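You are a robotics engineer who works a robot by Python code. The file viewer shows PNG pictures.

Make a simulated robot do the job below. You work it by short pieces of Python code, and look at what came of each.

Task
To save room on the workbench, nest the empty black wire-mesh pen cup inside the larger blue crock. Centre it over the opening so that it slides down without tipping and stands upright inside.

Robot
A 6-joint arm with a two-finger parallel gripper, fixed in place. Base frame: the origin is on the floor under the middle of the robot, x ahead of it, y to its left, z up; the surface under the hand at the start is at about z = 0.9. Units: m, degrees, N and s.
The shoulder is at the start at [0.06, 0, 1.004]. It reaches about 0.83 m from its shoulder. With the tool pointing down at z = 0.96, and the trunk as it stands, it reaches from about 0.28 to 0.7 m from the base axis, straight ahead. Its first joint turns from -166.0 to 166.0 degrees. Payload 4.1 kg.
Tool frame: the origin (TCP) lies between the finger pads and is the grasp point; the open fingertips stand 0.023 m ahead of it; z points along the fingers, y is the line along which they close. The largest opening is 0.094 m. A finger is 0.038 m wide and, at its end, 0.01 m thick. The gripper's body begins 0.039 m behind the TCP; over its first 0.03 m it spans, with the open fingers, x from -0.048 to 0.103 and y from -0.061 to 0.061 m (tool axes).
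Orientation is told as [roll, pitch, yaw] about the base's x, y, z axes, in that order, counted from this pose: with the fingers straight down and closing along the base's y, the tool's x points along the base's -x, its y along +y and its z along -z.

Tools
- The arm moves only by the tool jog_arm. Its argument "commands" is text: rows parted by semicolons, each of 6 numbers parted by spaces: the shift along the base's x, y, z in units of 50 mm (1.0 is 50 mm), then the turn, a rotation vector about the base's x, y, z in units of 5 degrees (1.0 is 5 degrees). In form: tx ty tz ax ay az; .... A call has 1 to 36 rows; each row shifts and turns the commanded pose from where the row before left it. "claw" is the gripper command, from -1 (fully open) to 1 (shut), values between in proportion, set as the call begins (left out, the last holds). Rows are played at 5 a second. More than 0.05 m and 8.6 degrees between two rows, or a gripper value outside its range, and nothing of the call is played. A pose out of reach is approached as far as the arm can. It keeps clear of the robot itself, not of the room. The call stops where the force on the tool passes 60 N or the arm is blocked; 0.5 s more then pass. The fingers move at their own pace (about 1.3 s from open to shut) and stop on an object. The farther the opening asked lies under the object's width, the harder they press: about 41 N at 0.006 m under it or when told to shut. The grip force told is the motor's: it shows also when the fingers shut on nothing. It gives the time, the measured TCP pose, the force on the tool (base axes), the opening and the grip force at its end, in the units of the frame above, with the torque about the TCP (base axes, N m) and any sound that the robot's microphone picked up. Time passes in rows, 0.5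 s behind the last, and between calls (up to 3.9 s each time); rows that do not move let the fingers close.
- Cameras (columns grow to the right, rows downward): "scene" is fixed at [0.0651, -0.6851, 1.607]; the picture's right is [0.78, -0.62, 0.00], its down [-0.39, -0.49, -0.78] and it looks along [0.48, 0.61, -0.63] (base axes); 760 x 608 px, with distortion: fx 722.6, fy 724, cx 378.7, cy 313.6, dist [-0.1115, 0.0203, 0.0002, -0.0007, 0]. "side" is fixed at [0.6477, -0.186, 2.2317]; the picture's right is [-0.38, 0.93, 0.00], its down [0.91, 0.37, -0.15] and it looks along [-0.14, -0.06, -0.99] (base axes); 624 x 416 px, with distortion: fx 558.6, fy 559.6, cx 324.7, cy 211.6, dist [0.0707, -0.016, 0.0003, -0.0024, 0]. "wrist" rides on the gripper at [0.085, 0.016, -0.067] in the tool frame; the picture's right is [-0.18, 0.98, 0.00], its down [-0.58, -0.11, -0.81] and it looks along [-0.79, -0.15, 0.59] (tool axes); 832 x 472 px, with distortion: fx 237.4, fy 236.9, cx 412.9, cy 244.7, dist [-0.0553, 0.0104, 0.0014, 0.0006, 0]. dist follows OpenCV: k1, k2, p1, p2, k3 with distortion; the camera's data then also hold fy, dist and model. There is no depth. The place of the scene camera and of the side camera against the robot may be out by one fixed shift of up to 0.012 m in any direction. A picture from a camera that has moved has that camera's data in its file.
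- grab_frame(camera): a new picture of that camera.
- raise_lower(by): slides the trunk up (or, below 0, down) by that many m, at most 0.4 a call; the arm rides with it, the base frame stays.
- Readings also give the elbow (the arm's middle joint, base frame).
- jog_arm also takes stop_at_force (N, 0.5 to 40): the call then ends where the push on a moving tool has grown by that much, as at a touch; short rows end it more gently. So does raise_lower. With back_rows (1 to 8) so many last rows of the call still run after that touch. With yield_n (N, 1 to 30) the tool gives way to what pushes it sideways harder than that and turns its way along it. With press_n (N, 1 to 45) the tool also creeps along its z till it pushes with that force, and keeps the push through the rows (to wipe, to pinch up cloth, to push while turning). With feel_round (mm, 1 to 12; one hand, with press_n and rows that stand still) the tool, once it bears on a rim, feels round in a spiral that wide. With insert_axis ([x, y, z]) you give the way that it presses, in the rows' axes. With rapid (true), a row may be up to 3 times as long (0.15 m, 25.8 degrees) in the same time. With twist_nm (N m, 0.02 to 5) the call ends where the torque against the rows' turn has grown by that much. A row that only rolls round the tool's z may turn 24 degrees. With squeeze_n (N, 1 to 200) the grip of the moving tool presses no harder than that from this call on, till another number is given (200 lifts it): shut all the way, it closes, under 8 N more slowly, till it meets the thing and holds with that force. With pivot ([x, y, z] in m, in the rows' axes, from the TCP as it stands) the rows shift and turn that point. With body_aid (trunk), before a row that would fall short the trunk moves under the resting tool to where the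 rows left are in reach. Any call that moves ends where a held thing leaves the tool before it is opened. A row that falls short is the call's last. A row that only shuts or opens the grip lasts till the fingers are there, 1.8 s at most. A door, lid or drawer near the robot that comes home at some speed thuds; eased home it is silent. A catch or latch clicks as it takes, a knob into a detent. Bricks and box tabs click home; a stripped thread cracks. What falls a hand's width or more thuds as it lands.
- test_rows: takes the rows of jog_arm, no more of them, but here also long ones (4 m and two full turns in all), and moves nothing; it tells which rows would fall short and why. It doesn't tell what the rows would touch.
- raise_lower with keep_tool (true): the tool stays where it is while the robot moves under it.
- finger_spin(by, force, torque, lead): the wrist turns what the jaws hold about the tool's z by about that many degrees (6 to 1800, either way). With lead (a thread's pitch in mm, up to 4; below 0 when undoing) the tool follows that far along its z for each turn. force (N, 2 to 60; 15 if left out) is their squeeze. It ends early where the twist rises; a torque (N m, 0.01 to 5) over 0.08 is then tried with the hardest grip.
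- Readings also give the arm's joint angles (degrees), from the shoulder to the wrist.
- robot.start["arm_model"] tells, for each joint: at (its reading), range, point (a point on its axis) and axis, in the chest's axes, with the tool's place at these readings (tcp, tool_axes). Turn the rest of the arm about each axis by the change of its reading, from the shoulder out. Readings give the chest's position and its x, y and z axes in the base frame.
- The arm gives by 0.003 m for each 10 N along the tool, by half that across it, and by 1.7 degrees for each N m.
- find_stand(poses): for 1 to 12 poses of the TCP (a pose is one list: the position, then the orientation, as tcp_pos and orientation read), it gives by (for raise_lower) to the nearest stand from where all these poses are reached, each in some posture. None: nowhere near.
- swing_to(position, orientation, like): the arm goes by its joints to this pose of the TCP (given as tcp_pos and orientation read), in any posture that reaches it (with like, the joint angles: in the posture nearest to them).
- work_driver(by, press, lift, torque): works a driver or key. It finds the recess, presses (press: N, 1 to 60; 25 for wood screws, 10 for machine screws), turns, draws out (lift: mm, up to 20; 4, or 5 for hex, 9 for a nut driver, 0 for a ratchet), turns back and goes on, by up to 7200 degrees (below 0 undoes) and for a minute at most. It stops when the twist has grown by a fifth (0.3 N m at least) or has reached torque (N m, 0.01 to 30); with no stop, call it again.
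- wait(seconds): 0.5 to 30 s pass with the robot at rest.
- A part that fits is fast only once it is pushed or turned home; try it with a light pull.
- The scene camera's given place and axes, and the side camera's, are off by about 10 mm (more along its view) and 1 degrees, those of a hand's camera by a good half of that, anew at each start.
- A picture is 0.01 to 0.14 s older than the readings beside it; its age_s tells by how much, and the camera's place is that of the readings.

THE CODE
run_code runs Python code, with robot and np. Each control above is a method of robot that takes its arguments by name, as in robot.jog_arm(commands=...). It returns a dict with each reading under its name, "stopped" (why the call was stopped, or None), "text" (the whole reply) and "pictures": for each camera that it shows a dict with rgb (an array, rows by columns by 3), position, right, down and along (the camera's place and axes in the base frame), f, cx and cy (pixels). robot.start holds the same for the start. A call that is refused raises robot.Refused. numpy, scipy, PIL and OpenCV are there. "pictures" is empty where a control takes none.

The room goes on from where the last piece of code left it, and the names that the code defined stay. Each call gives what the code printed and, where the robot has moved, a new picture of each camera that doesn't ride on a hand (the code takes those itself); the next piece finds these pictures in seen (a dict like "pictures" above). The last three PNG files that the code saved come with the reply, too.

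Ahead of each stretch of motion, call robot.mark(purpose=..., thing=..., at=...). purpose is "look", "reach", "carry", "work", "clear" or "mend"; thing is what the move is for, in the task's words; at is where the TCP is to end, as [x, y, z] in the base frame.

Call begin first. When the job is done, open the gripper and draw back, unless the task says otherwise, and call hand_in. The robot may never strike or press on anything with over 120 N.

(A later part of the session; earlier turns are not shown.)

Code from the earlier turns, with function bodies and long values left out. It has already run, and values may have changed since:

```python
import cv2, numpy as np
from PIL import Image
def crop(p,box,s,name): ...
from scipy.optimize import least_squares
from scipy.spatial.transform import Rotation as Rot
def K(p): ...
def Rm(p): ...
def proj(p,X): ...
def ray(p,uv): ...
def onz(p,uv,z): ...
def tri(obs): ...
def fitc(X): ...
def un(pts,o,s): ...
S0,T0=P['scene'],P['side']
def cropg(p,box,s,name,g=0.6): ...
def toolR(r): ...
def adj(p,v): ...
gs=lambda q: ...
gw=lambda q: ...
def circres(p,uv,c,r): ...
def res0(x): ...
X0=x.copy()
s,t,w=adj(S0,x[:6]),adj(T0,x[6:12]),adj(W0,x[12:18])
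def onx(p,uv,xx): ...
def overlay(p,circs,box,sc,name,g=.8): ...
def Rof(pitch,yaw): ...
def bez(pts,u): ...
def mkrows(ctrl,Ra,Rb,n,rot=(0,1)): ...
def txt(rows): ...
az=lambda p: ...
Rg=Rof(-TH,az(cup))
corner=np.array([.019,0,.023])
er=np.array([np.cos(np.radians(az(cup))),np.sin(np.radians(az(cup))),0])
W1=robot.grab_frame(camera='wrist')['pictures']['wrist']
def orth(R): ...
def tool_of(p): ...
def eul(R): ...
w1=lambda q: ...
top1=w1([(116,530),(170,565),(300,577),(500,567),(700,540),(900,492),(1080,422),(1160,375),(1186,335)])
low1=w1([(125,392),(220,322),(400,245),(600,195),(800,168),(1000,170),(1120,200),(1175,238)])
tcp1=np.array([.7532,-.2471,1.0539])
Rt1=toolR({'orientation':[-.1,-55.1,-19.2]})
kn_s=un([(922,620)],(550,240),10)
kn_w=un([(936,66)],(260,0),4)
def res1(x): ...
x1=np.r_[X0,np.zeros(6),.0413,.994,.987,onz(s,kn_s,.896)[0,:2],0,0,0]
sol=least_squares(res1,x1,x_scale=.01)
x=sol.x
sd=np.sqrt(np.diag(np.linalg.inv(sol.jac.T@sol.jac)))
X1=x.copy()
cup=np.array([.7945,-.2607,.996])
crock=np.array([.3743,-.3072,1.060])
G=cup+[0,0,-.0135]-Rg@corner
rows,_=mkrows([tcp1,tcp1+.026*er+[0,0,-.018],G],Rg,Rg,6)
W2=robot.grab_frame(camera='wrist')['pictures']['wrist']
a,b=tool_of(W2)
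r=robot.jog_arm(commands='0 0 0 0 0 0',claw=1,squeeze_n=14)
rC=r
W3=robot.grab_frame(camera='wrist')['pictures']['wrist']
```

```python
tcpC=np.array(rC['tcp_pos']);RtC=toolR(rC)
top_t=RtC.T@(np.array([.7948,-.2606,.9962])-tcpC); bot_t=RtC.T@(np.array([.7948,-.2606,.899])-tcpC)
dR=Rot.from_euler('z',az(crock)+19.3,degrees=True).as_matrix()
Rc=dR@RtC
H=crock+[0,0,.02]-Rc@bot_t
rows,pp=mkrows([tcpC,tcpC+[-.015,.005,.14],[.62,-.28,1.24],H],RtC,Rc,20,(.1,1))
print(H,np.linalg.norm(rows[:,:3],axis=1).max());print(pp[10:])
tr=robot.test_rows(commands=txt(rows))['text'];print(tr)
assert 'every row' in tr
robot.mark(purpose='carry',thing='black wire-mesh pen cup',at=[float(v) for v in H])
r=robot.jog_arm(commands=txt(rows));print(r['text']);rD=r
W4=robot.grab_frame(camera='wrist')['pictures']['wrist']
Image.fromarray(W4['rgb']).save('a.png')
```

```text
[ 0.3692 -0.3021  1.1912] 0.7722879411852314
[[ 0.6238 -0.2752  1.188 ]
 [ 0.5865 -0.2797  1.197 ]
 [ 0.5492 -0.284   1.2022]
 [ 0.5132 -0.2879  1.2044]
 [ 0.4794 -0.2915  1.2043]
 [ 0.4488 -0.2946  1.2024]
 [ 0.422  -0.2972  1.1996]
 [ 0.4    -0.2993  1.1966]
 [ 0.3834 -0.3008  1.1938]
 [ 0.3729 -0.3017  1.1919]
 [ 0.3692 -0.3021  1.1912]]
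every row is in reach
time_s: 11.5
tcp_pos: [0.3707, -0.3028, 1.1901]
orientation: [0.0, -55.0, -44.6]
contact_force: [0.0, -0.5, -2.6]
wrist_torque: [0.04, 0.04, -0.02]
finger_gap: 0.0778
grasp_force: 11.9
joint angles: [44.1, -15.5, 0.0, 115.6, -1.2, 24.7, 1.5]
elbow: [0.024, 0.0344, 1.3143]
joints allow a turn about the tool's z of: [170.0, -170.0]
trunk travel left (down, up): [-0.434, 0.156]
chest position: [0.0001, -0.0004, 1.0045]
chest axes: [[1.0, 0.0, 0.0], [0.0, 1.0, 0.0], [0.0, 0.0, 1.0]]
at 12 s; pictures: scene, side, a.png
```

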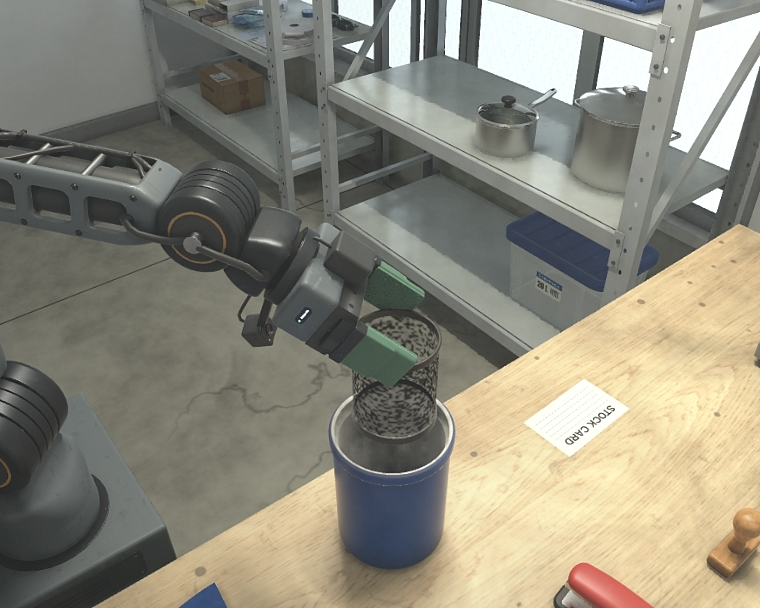

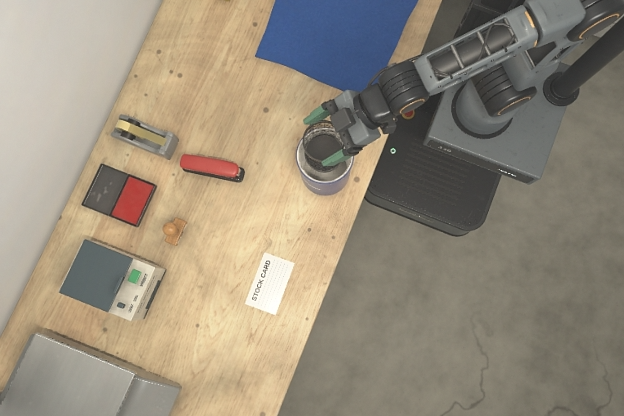

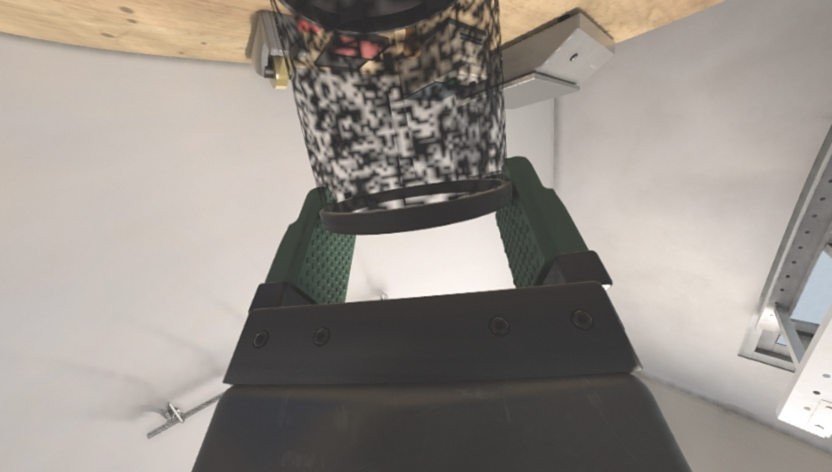

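```python
tD=np.array(rD['tcp_pos']);RD=toolR(rD)
ct,cb=tD+RD@top_t,tD+RD@bot_t
print(ct,cb,crock, tool_of(W4)[0])
cs=[(*ct,.04),(*cb,.04),(*crock,.058)]
overlay(adj(seen['scene'],X1[:6]),cs,(310,280,480,490),5,'a.png',.7)
overlay(adj(seen['side'],X1[6:12]),cs,(285,100,375,200),10,'b.png',.7)
overlay(adj(W4,X1[12:18]),cs[:2],(260,0,600,260),4,'c.png',.7)
```

```text
[ 0.3758 -0.3079  1.1761] [ 0.3759 -0.3076  1.0789] [ 0.3743 -0.3072  1.06  ] [ 0.3713 -0.3052  1.1898]
at 12 s; pictures: a.png, b.png, c.png
```

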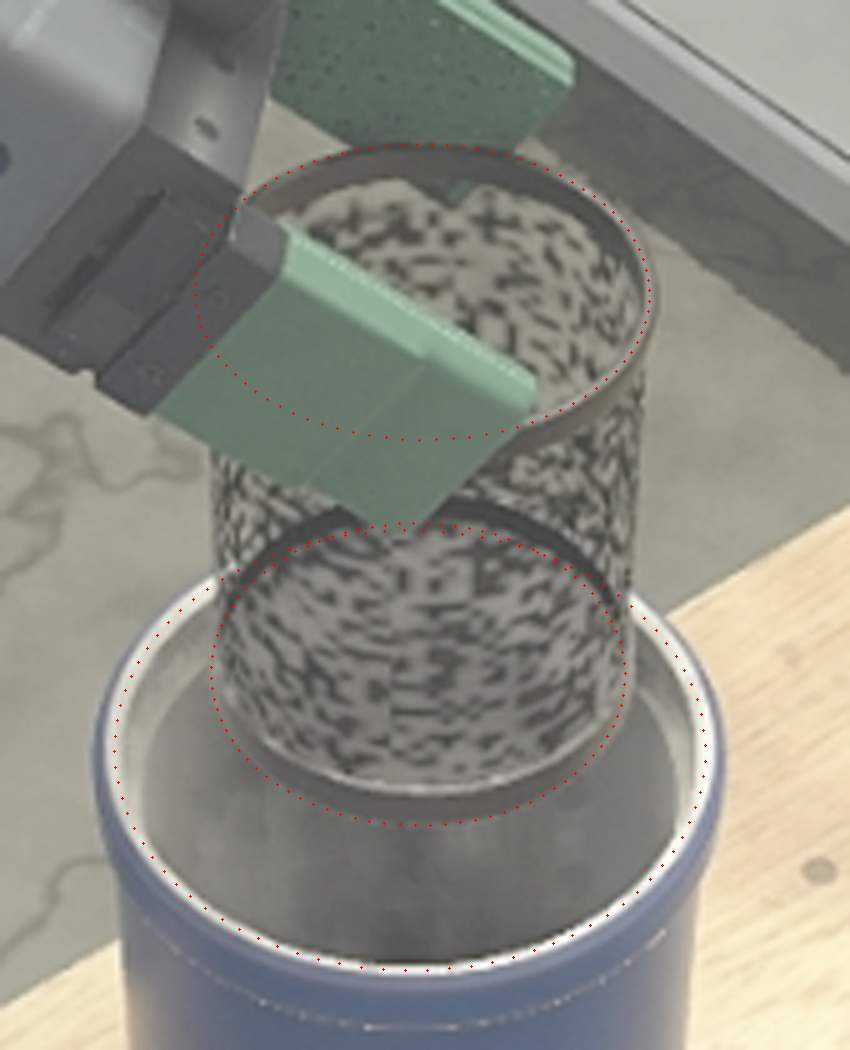

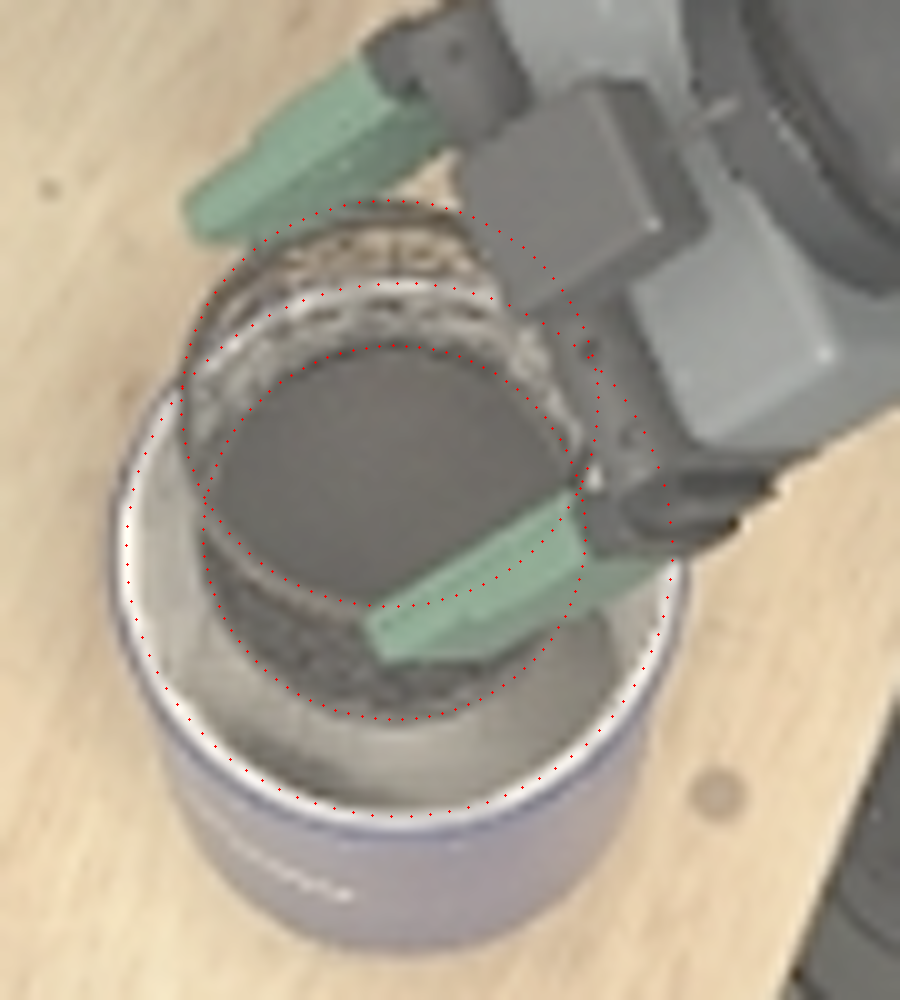

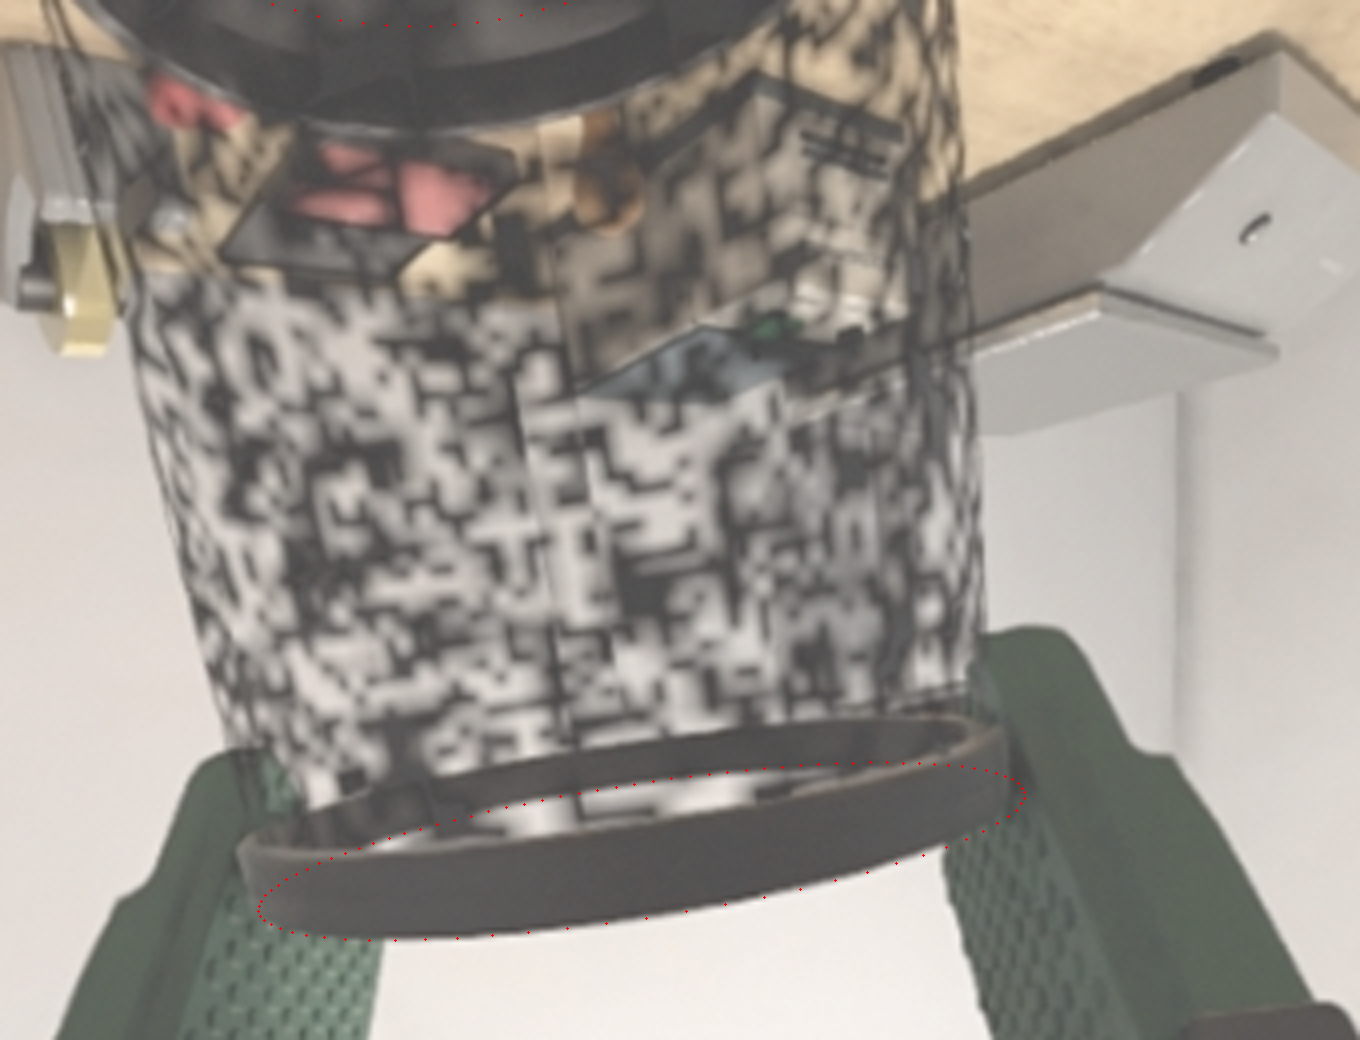

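```python
E=np.array([tD[0]-.002,tD[1]+.0014,1.095])
rows,pp=mkrows([tD,E],RD,RD,9)
robot.mark(purpose='carry',thing='black wire-mesh pen cup',at=[float(E[0]),float(E[1]),1.079])
r=robot.jog_arm(commands=txt(rows));print(E);print(r['text']);rE=r
W5=robot.grab_frame(camera='wrist')['pictures']['wrist']
S5=robot.grab_frame(camera='scene')['pictures']['scene']
T5=robot.grab_frame(camera='side')['pictures']['side']
tE=np.array(rE['tcp_pos']);RE=toolR(rE)
ct,cb=tE+RE@top_t,tE+RE@bot_t
print(ct,cb,tE+RE@corner)
cs=[(*ct,.04),(*crock,.058)]
overlay(adj(S5,X1[:6]),cs,(230,350,480,510),5,'a.png',.7)
overlay(adj(T5,X1[6:12]),cs,(285,100,385,200),10,'b.png',.7)
overlay(adj(W5,X1[12:18]),cs,(180,0,640,280),3,'c.png',.7)
```

```text
[ 0.3687 -0.3014  1.095 ]
time_s: 13.7
tcp_pos: [0.3677, -0.3007, 1.0957]
orientation: [0.0, -55.0, -44.6]
contact_force: [0.7, -0.2, -1.5]
wrist_torque: [0.0, 0.01, 0.0]
finger_gap: 0.078
grasp_force: 12.2
joint angles: [44.0, -12.3, 0.0, 129.2, -4.3, 8.0, 4.7]
elbow: [0.0358, 0.024, 1.318]
joints allow a turn about the tool's z of: [170.0, -180.0]
trunk travel left (down, up): [-0.434, 0.156]
chest position: [0.0001, -0.0004, 1.0045]
chest axes: [[1.0, 0.0, 0.0], [0.0, 1.0, 0.0], [0.0, 0.0, 1.0]]
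[ 0.3728 -0.3058  1.0817] [ 0.3729 -0.3055  0.9845] [ 0.3734 -0.3063  1.0669]
at 14 s; pictures: scene, side, a.png, b.png, c.png
```

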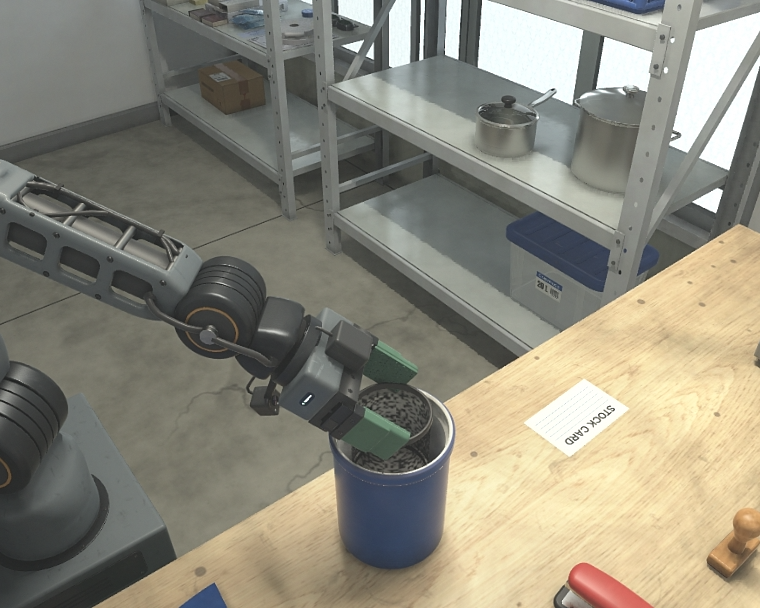

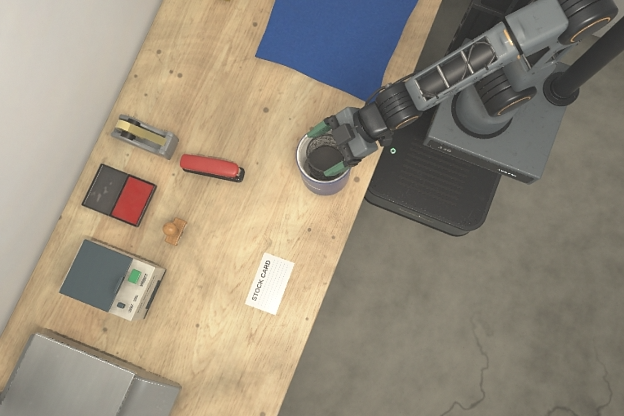

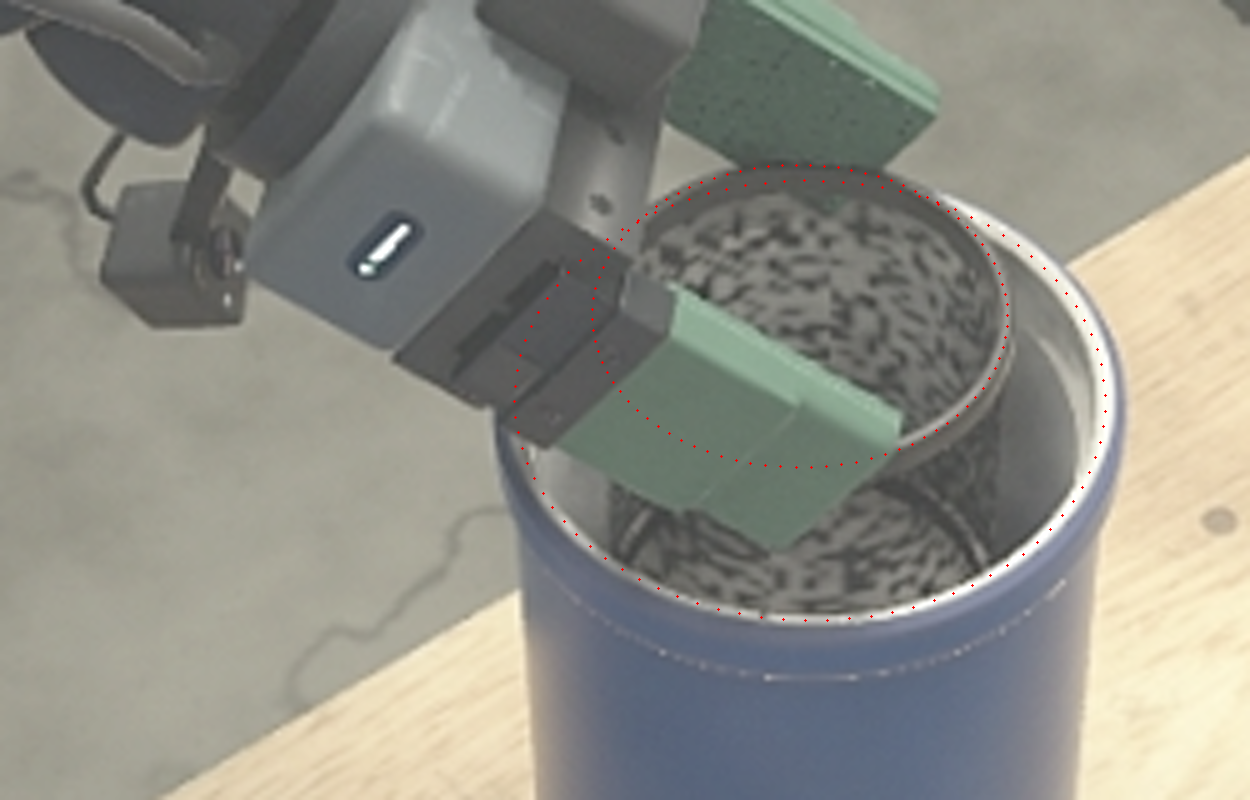

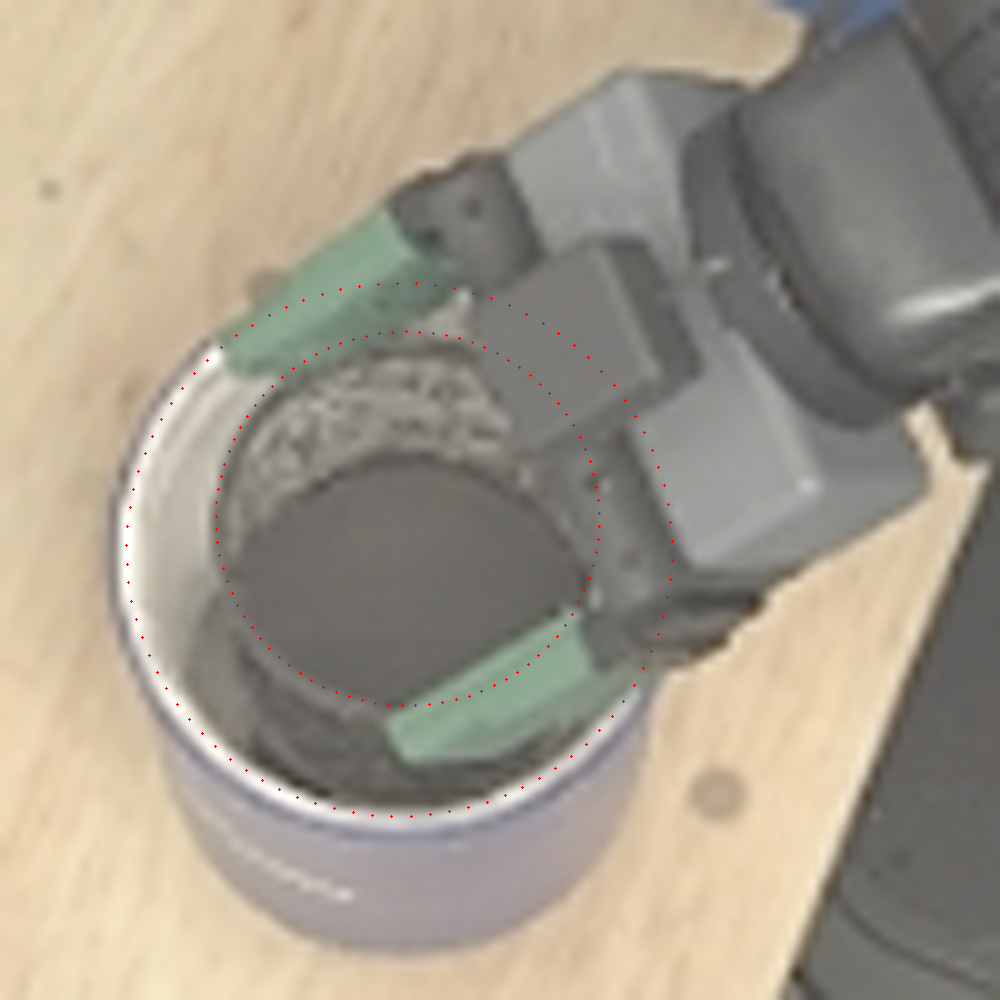

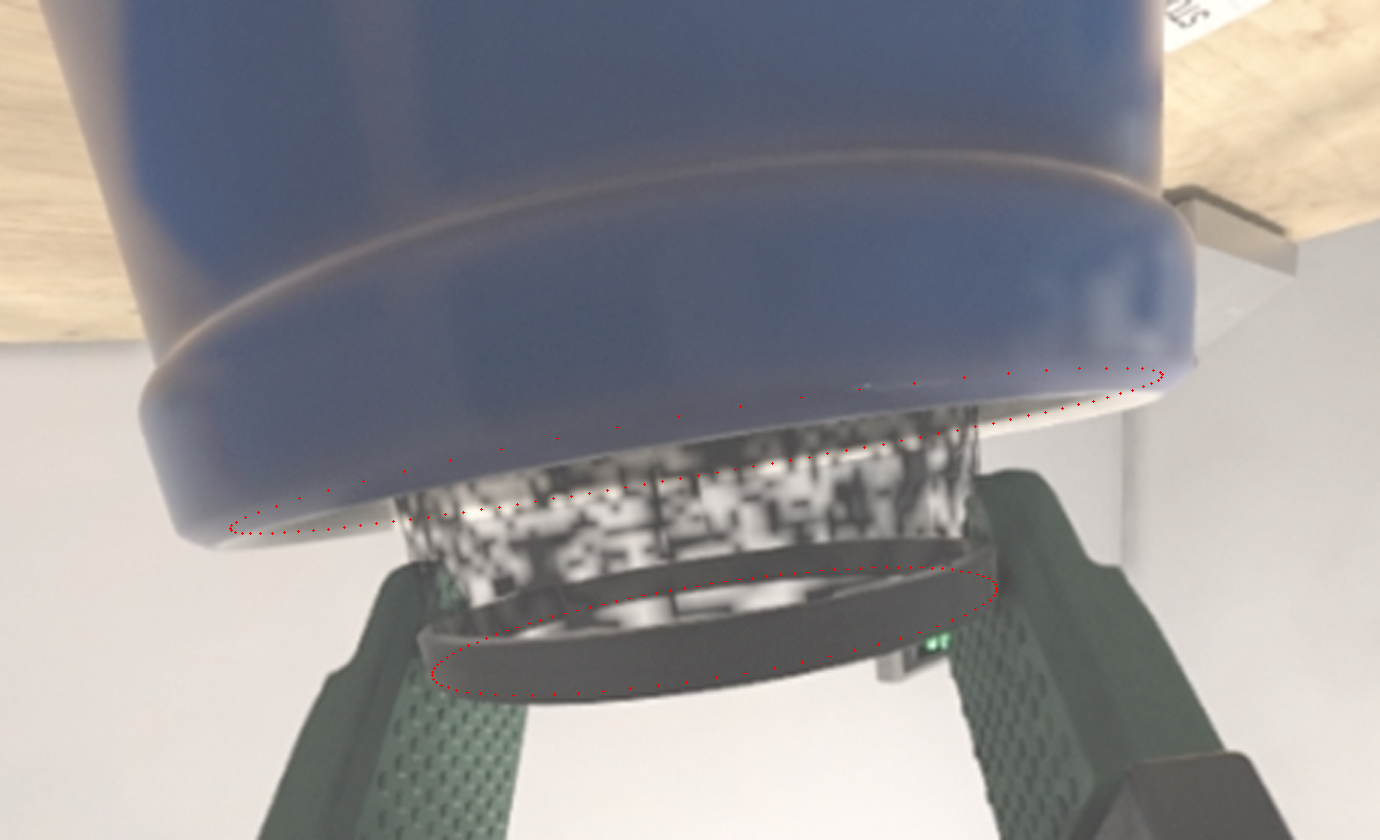

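```python
F=tE+np.array([.002,-.002,-.0155])
rows,pp=mkrows([tE,F],RE,RE,5)
r=robot.jog_arm(commands=txt(rows),stop_at_force=3);print(F);print(r['text']);rF=r
W6=robot.grab_frame(camera='wrist')['pictures']['wrist']
S6=robot.grab_frame(camera='scene')['pictures']['scene']
T6=robot.grab_frame(camera='side')['pictures']['side']
tF=np.array(rF['tcp_pos']);RF=toolR(rF)
ct,cb=tF+RF@top_t,tF+RF@bot_t
print(ct,cb,tF+RF@corner)
cs=[(*ct,.04),(*crock,.058)]
overlay(adj(S6,X1[:6]),cs,(310,350,470,500),7,'a.png',.7)
overlay(adj(T6,X1[6:12]),cs,(285,100,385,200),10,'b.png',.7)
overlay(adj(W6,X1[12:18]),cs,(180,60,640,320),3,'c.png',.7)
```

```text
[ 0.3697 -0.3027  1.0802]
time_s: 15.0
tcp_pos: [0.3697, -0.3029, 1.08]
orientation: [0.0, -55.0, -44.6]
contact_force: [-0.2, 0.5, -0.8]
wrist_torque: [0.04, 0.01, 0.01]
finger_gap: 0.078
grasp_force: 12.2
joint angles: [44.1, -10.5, 0.0, 130.4, -5.7, 5.0, 6.1]
elbow: [0.0472, 0.0141, 1.3186]
joints allow a turn about the tool's z of: [170.0, -180.0]
trunk travel left (down, up): [-0.434, 0.156]
chest position: [0.0002, -0.0005, 1.0045]
chest axes: [[1.0, 0.0, -0.0001], [0.0, 1.0, 0.0001], [0.0001, -0.0001, 1.0]]
[ 0.3748 -0.308   1.066 ] [ 0.3749 -0.3077  0.9688] [ 0.3754 -0.3085  1.0512]
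at 15 s; pictures: scene, side, a.png, b.png, c.png
```

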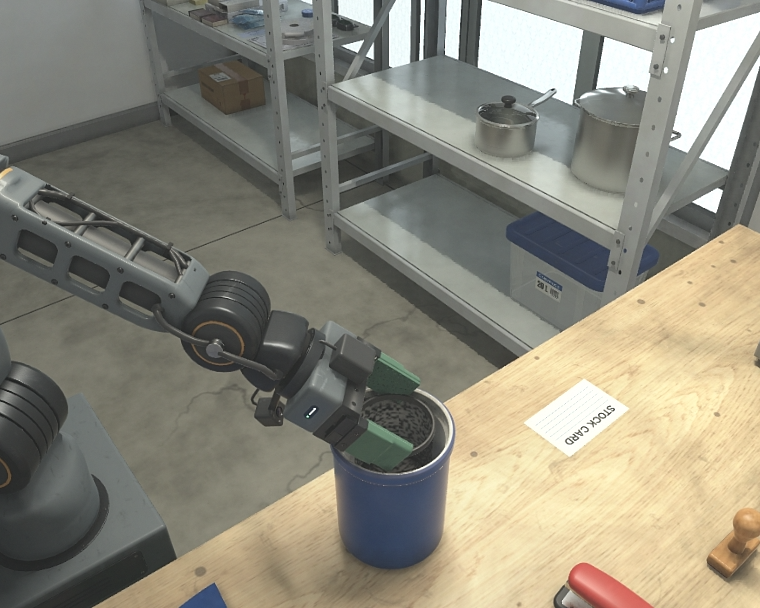

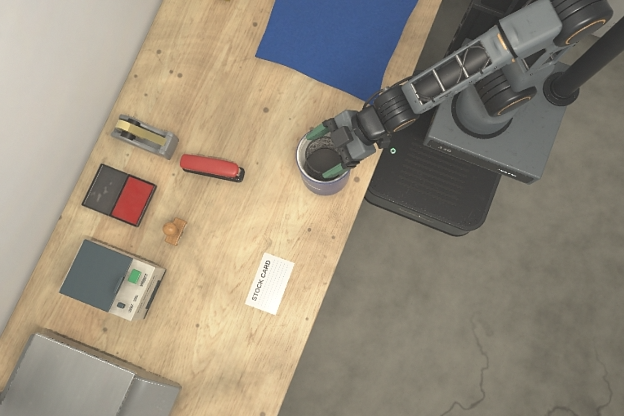

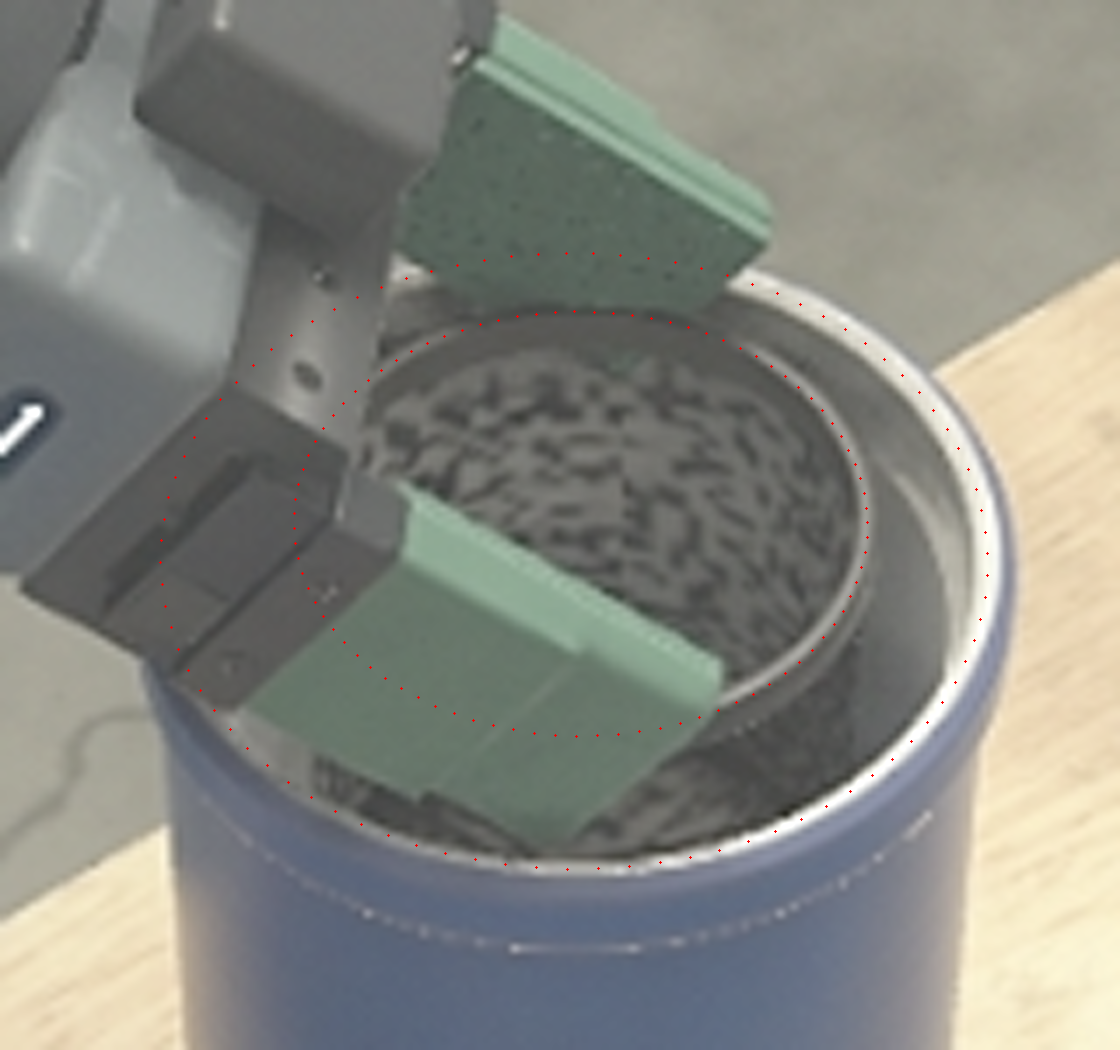

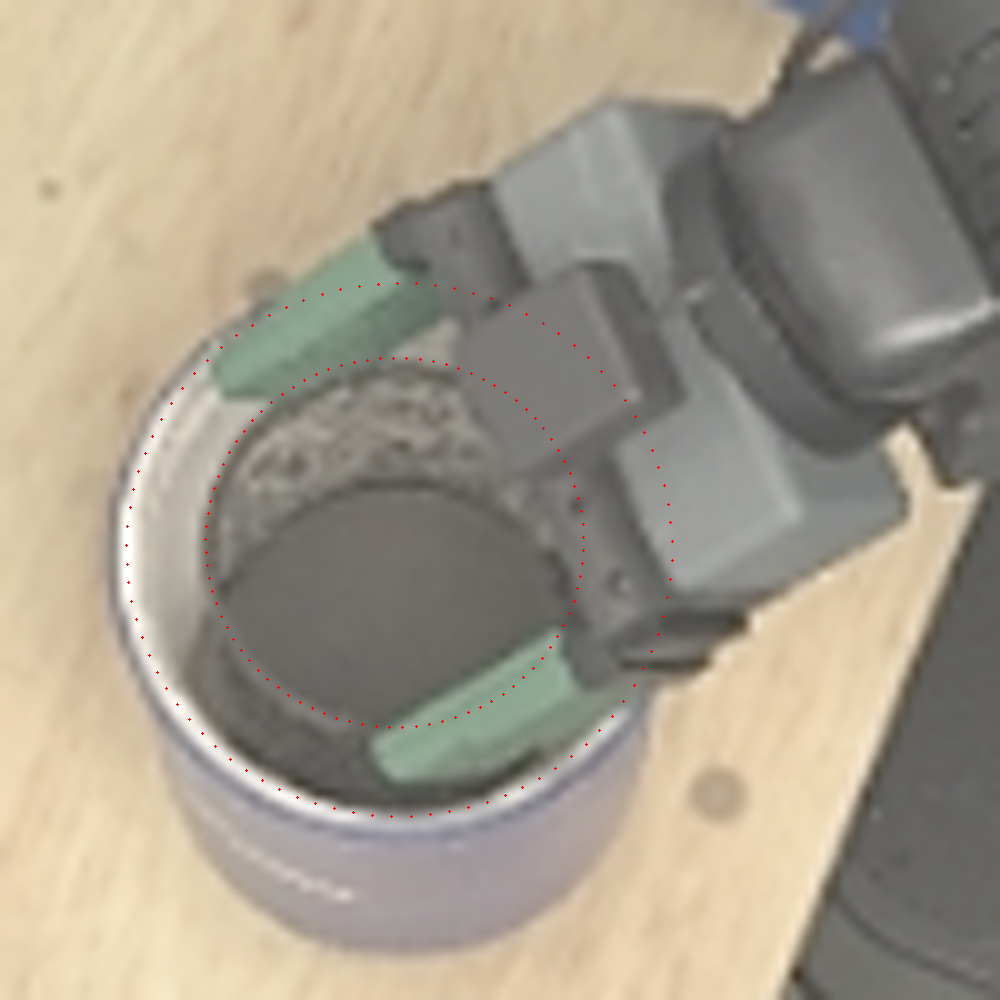

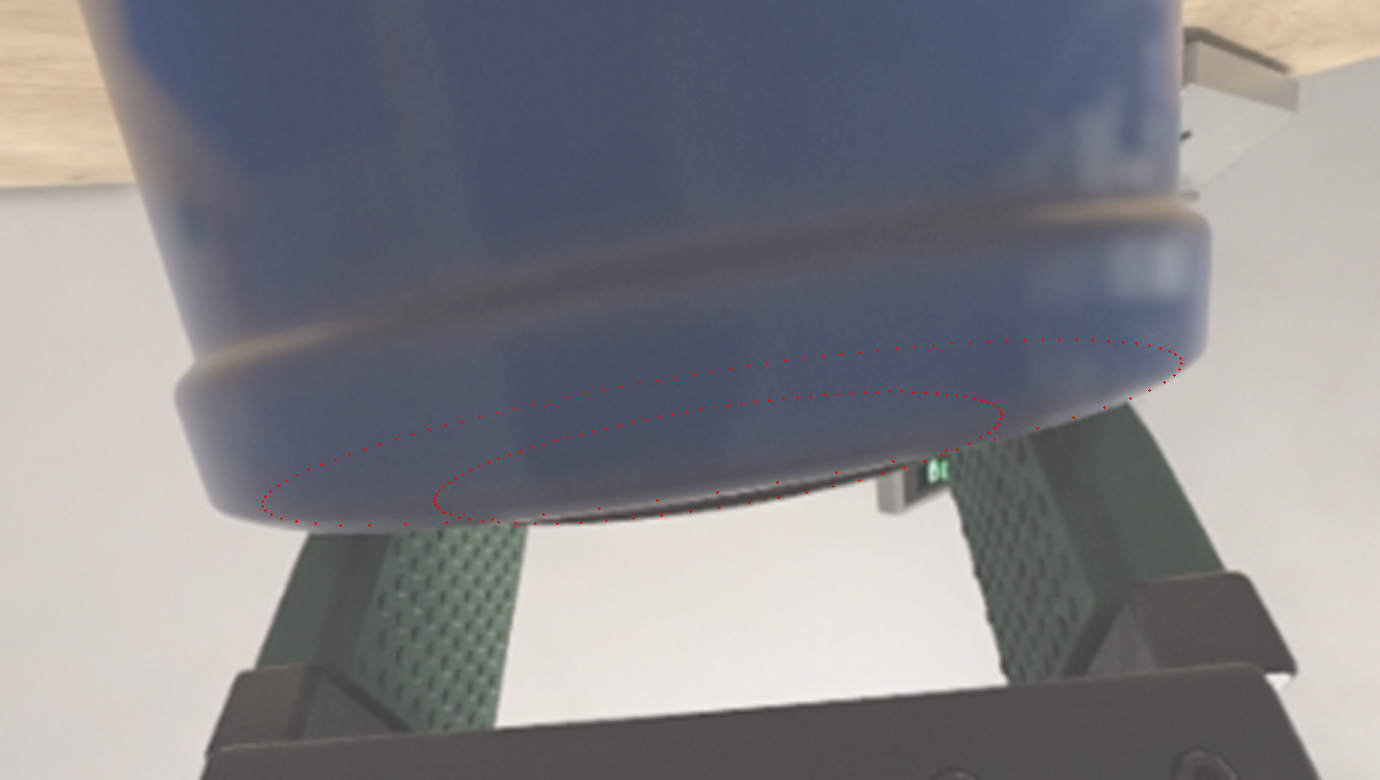

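```python
robot.mark(purpose='clear',thing='black wire-mesh pen cup',at=[float(v) for v in tF])
r=robot.jog_arm(commands='0 0 0 0 0 0',claw=1-2*.083/.094);print(r['text']);rG=r
S7=robot.grab_frame(camera='scene')['pictures']['scene']
T7=robot.grab_frame(camera='side')['pictures']['side']
cs=[(*crock[:2],1.006,.04),(*crock,.058)]
overlay(adj(S7,X1[:6]),cs,(310,350,470,500),7,'a.png',.7)
overlay(adj(T7,X1[6:12]),cs,(285,100,385,200),10,'b.png',.7)
```

```text
time_s: 15.8
tcp_pos: [0.3696, -0.3029, 1.08]
orientation: [0.0, -55.0, -44.6]
contact_force: [0.0, -0.6, 0.0]
mean force: [-0.36, -0.29, -0.53]
wrist_torque: [0.03, -0.02, -0.01]
finger_gap: 0.0829
grasp_force: 0.0
joint angles: [44.1, -10.5, 0.0, 130.4, -5.7, 5.0, 6.0]
elbow: [0.0472, 0.0141, 1.3186]
joints allow a turn about the tool's z of: [170.0, -180.0]
trunk travel left (down, up): [-0.434, 0.156]
chest position: [0.0001, -0.0004, 1.0045]
chest axes: [[1.0, 0.0, 0.0], [0.0, 1.0, 0.0], [0.0, 0.0, 1.0]]
at 16 s; pictures: scene, side, a.png, b.png
```

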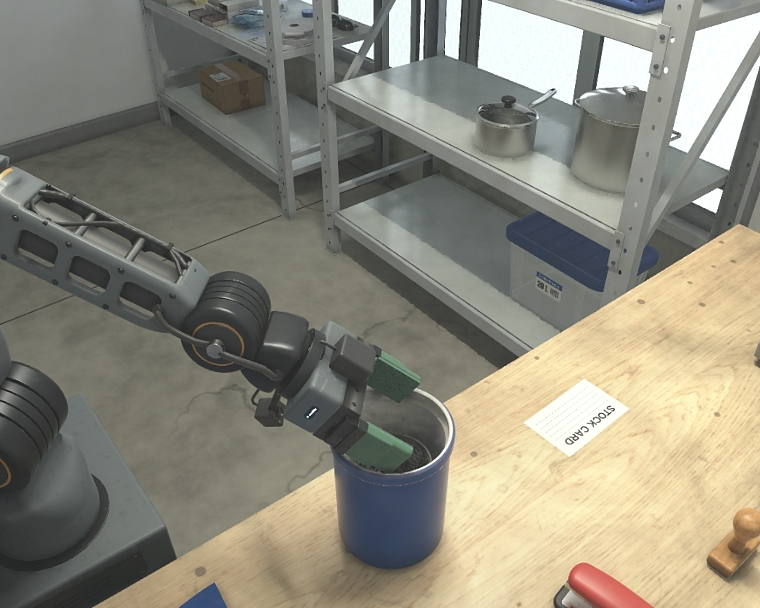

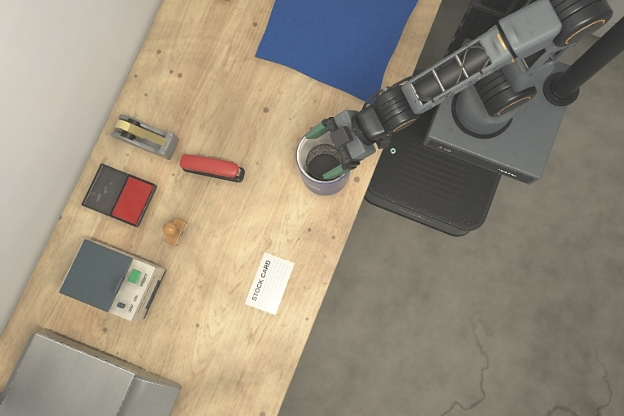

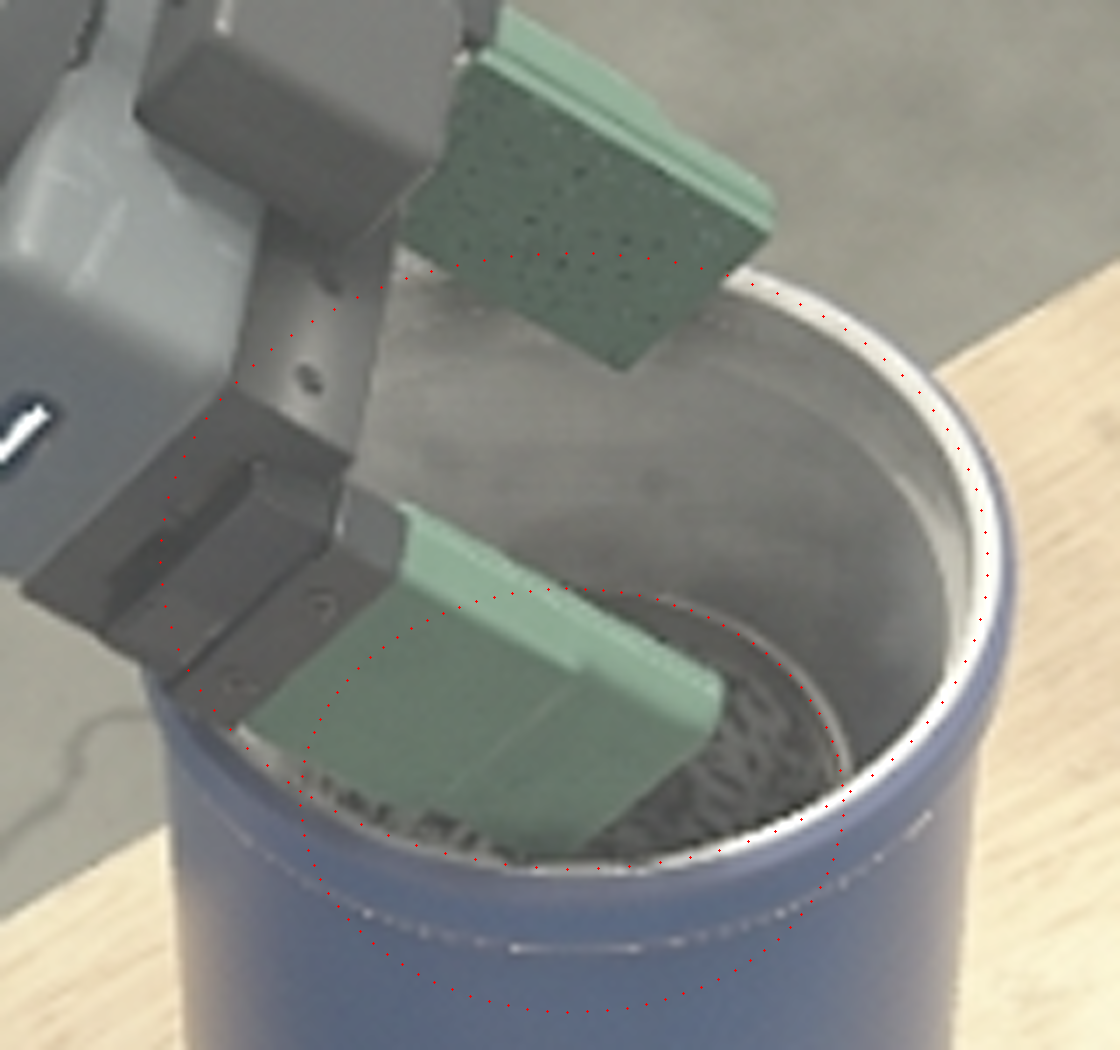

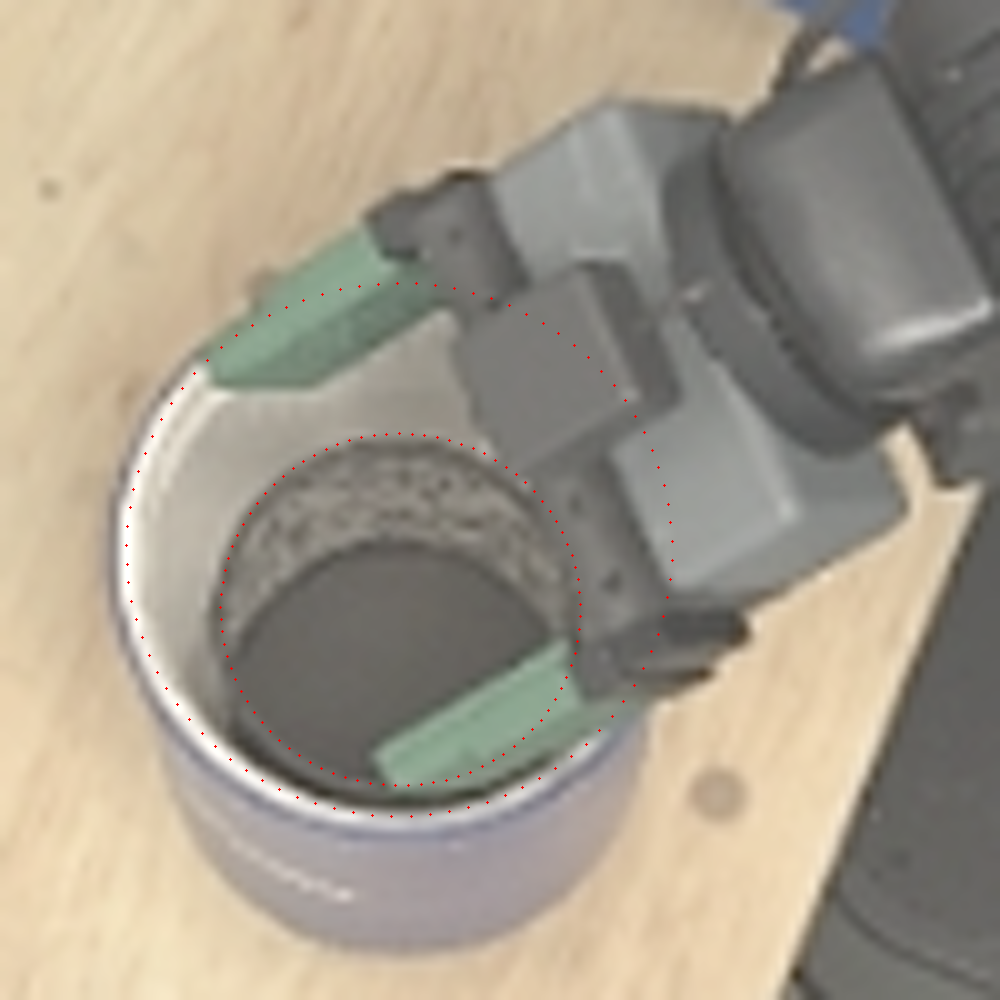

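```python
U=tF+[0,0,.04]; Z=np.array([.36,-.215,1.24])
Rz=Rot.from_euler('z',az(Z)+44.4,degrees=True).as_matrix()@RF
ra,_=mkrows([tF,U],RF,RF,3); rb,_=mkrows([U,U+[0,0,.08],Z],RF,Rz,7,(.25,1))
tr=robot.test_rows(commands=txt(np.vstack([ra,rb])))['text'];print(tr);assert 'every row' in tr
robot.mark(purpose='clear',thing='black wire-mesh pen cup',at=[float(v) for v in Z])
r=robot.jog_arm(commands=txt(ra));assert r['stopped'] is None
r=robot.jog_arm(commands=txt(rb),claw=-1);print(r['text'])
S8=robot.grab_frame(camera='scene')['pictures']['scene']
T8=robot.grab_frame(camera='side')['pictures']['side']
cs=[(.3752,-.3082,1.006,.04),(*crock,.058)]
overlay(adj(S8,X1[:6]),cs,(310,350,470,500),7,'a.png',.7)
overlay(adj(T8,X1[6:12]),cs+[(.3752,-.3082,.915,.04)],(285,115,375,205),10,'b.png',.7)
```

```text
every row is in reach
time_s: 18.7
tcp_pos: [0.3614, -0.2146, 1.239]
orientation: [-0.3, -55.2, -35.8]
contact_force: [0.1, -0.5, 0.0]
wrist_torque: [0.02, 0.01, 0.01]
finger_gap: 0.0937
grasp_force: 0.1
joint angles: [34.9, -27.3, 0.0, 116.3, -1.8, 35.8, 1.9]
elbow: [-0.0301, 0.062, 1.2991]
joints allow a turn about the tool's z of: [170.0, -170.0]
trunk travel left (down, up): [-0.434, 0.156]
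chest position: [0.0, -0.0003, 1.0045]
chest axes: [[1.0, 0.0, 0.0001], [0.0, 1.0, -0.0001], [-0.0001, 0.0001, 1.0]]
at 19 s; pictures: scene, side, a.png, b.png
```

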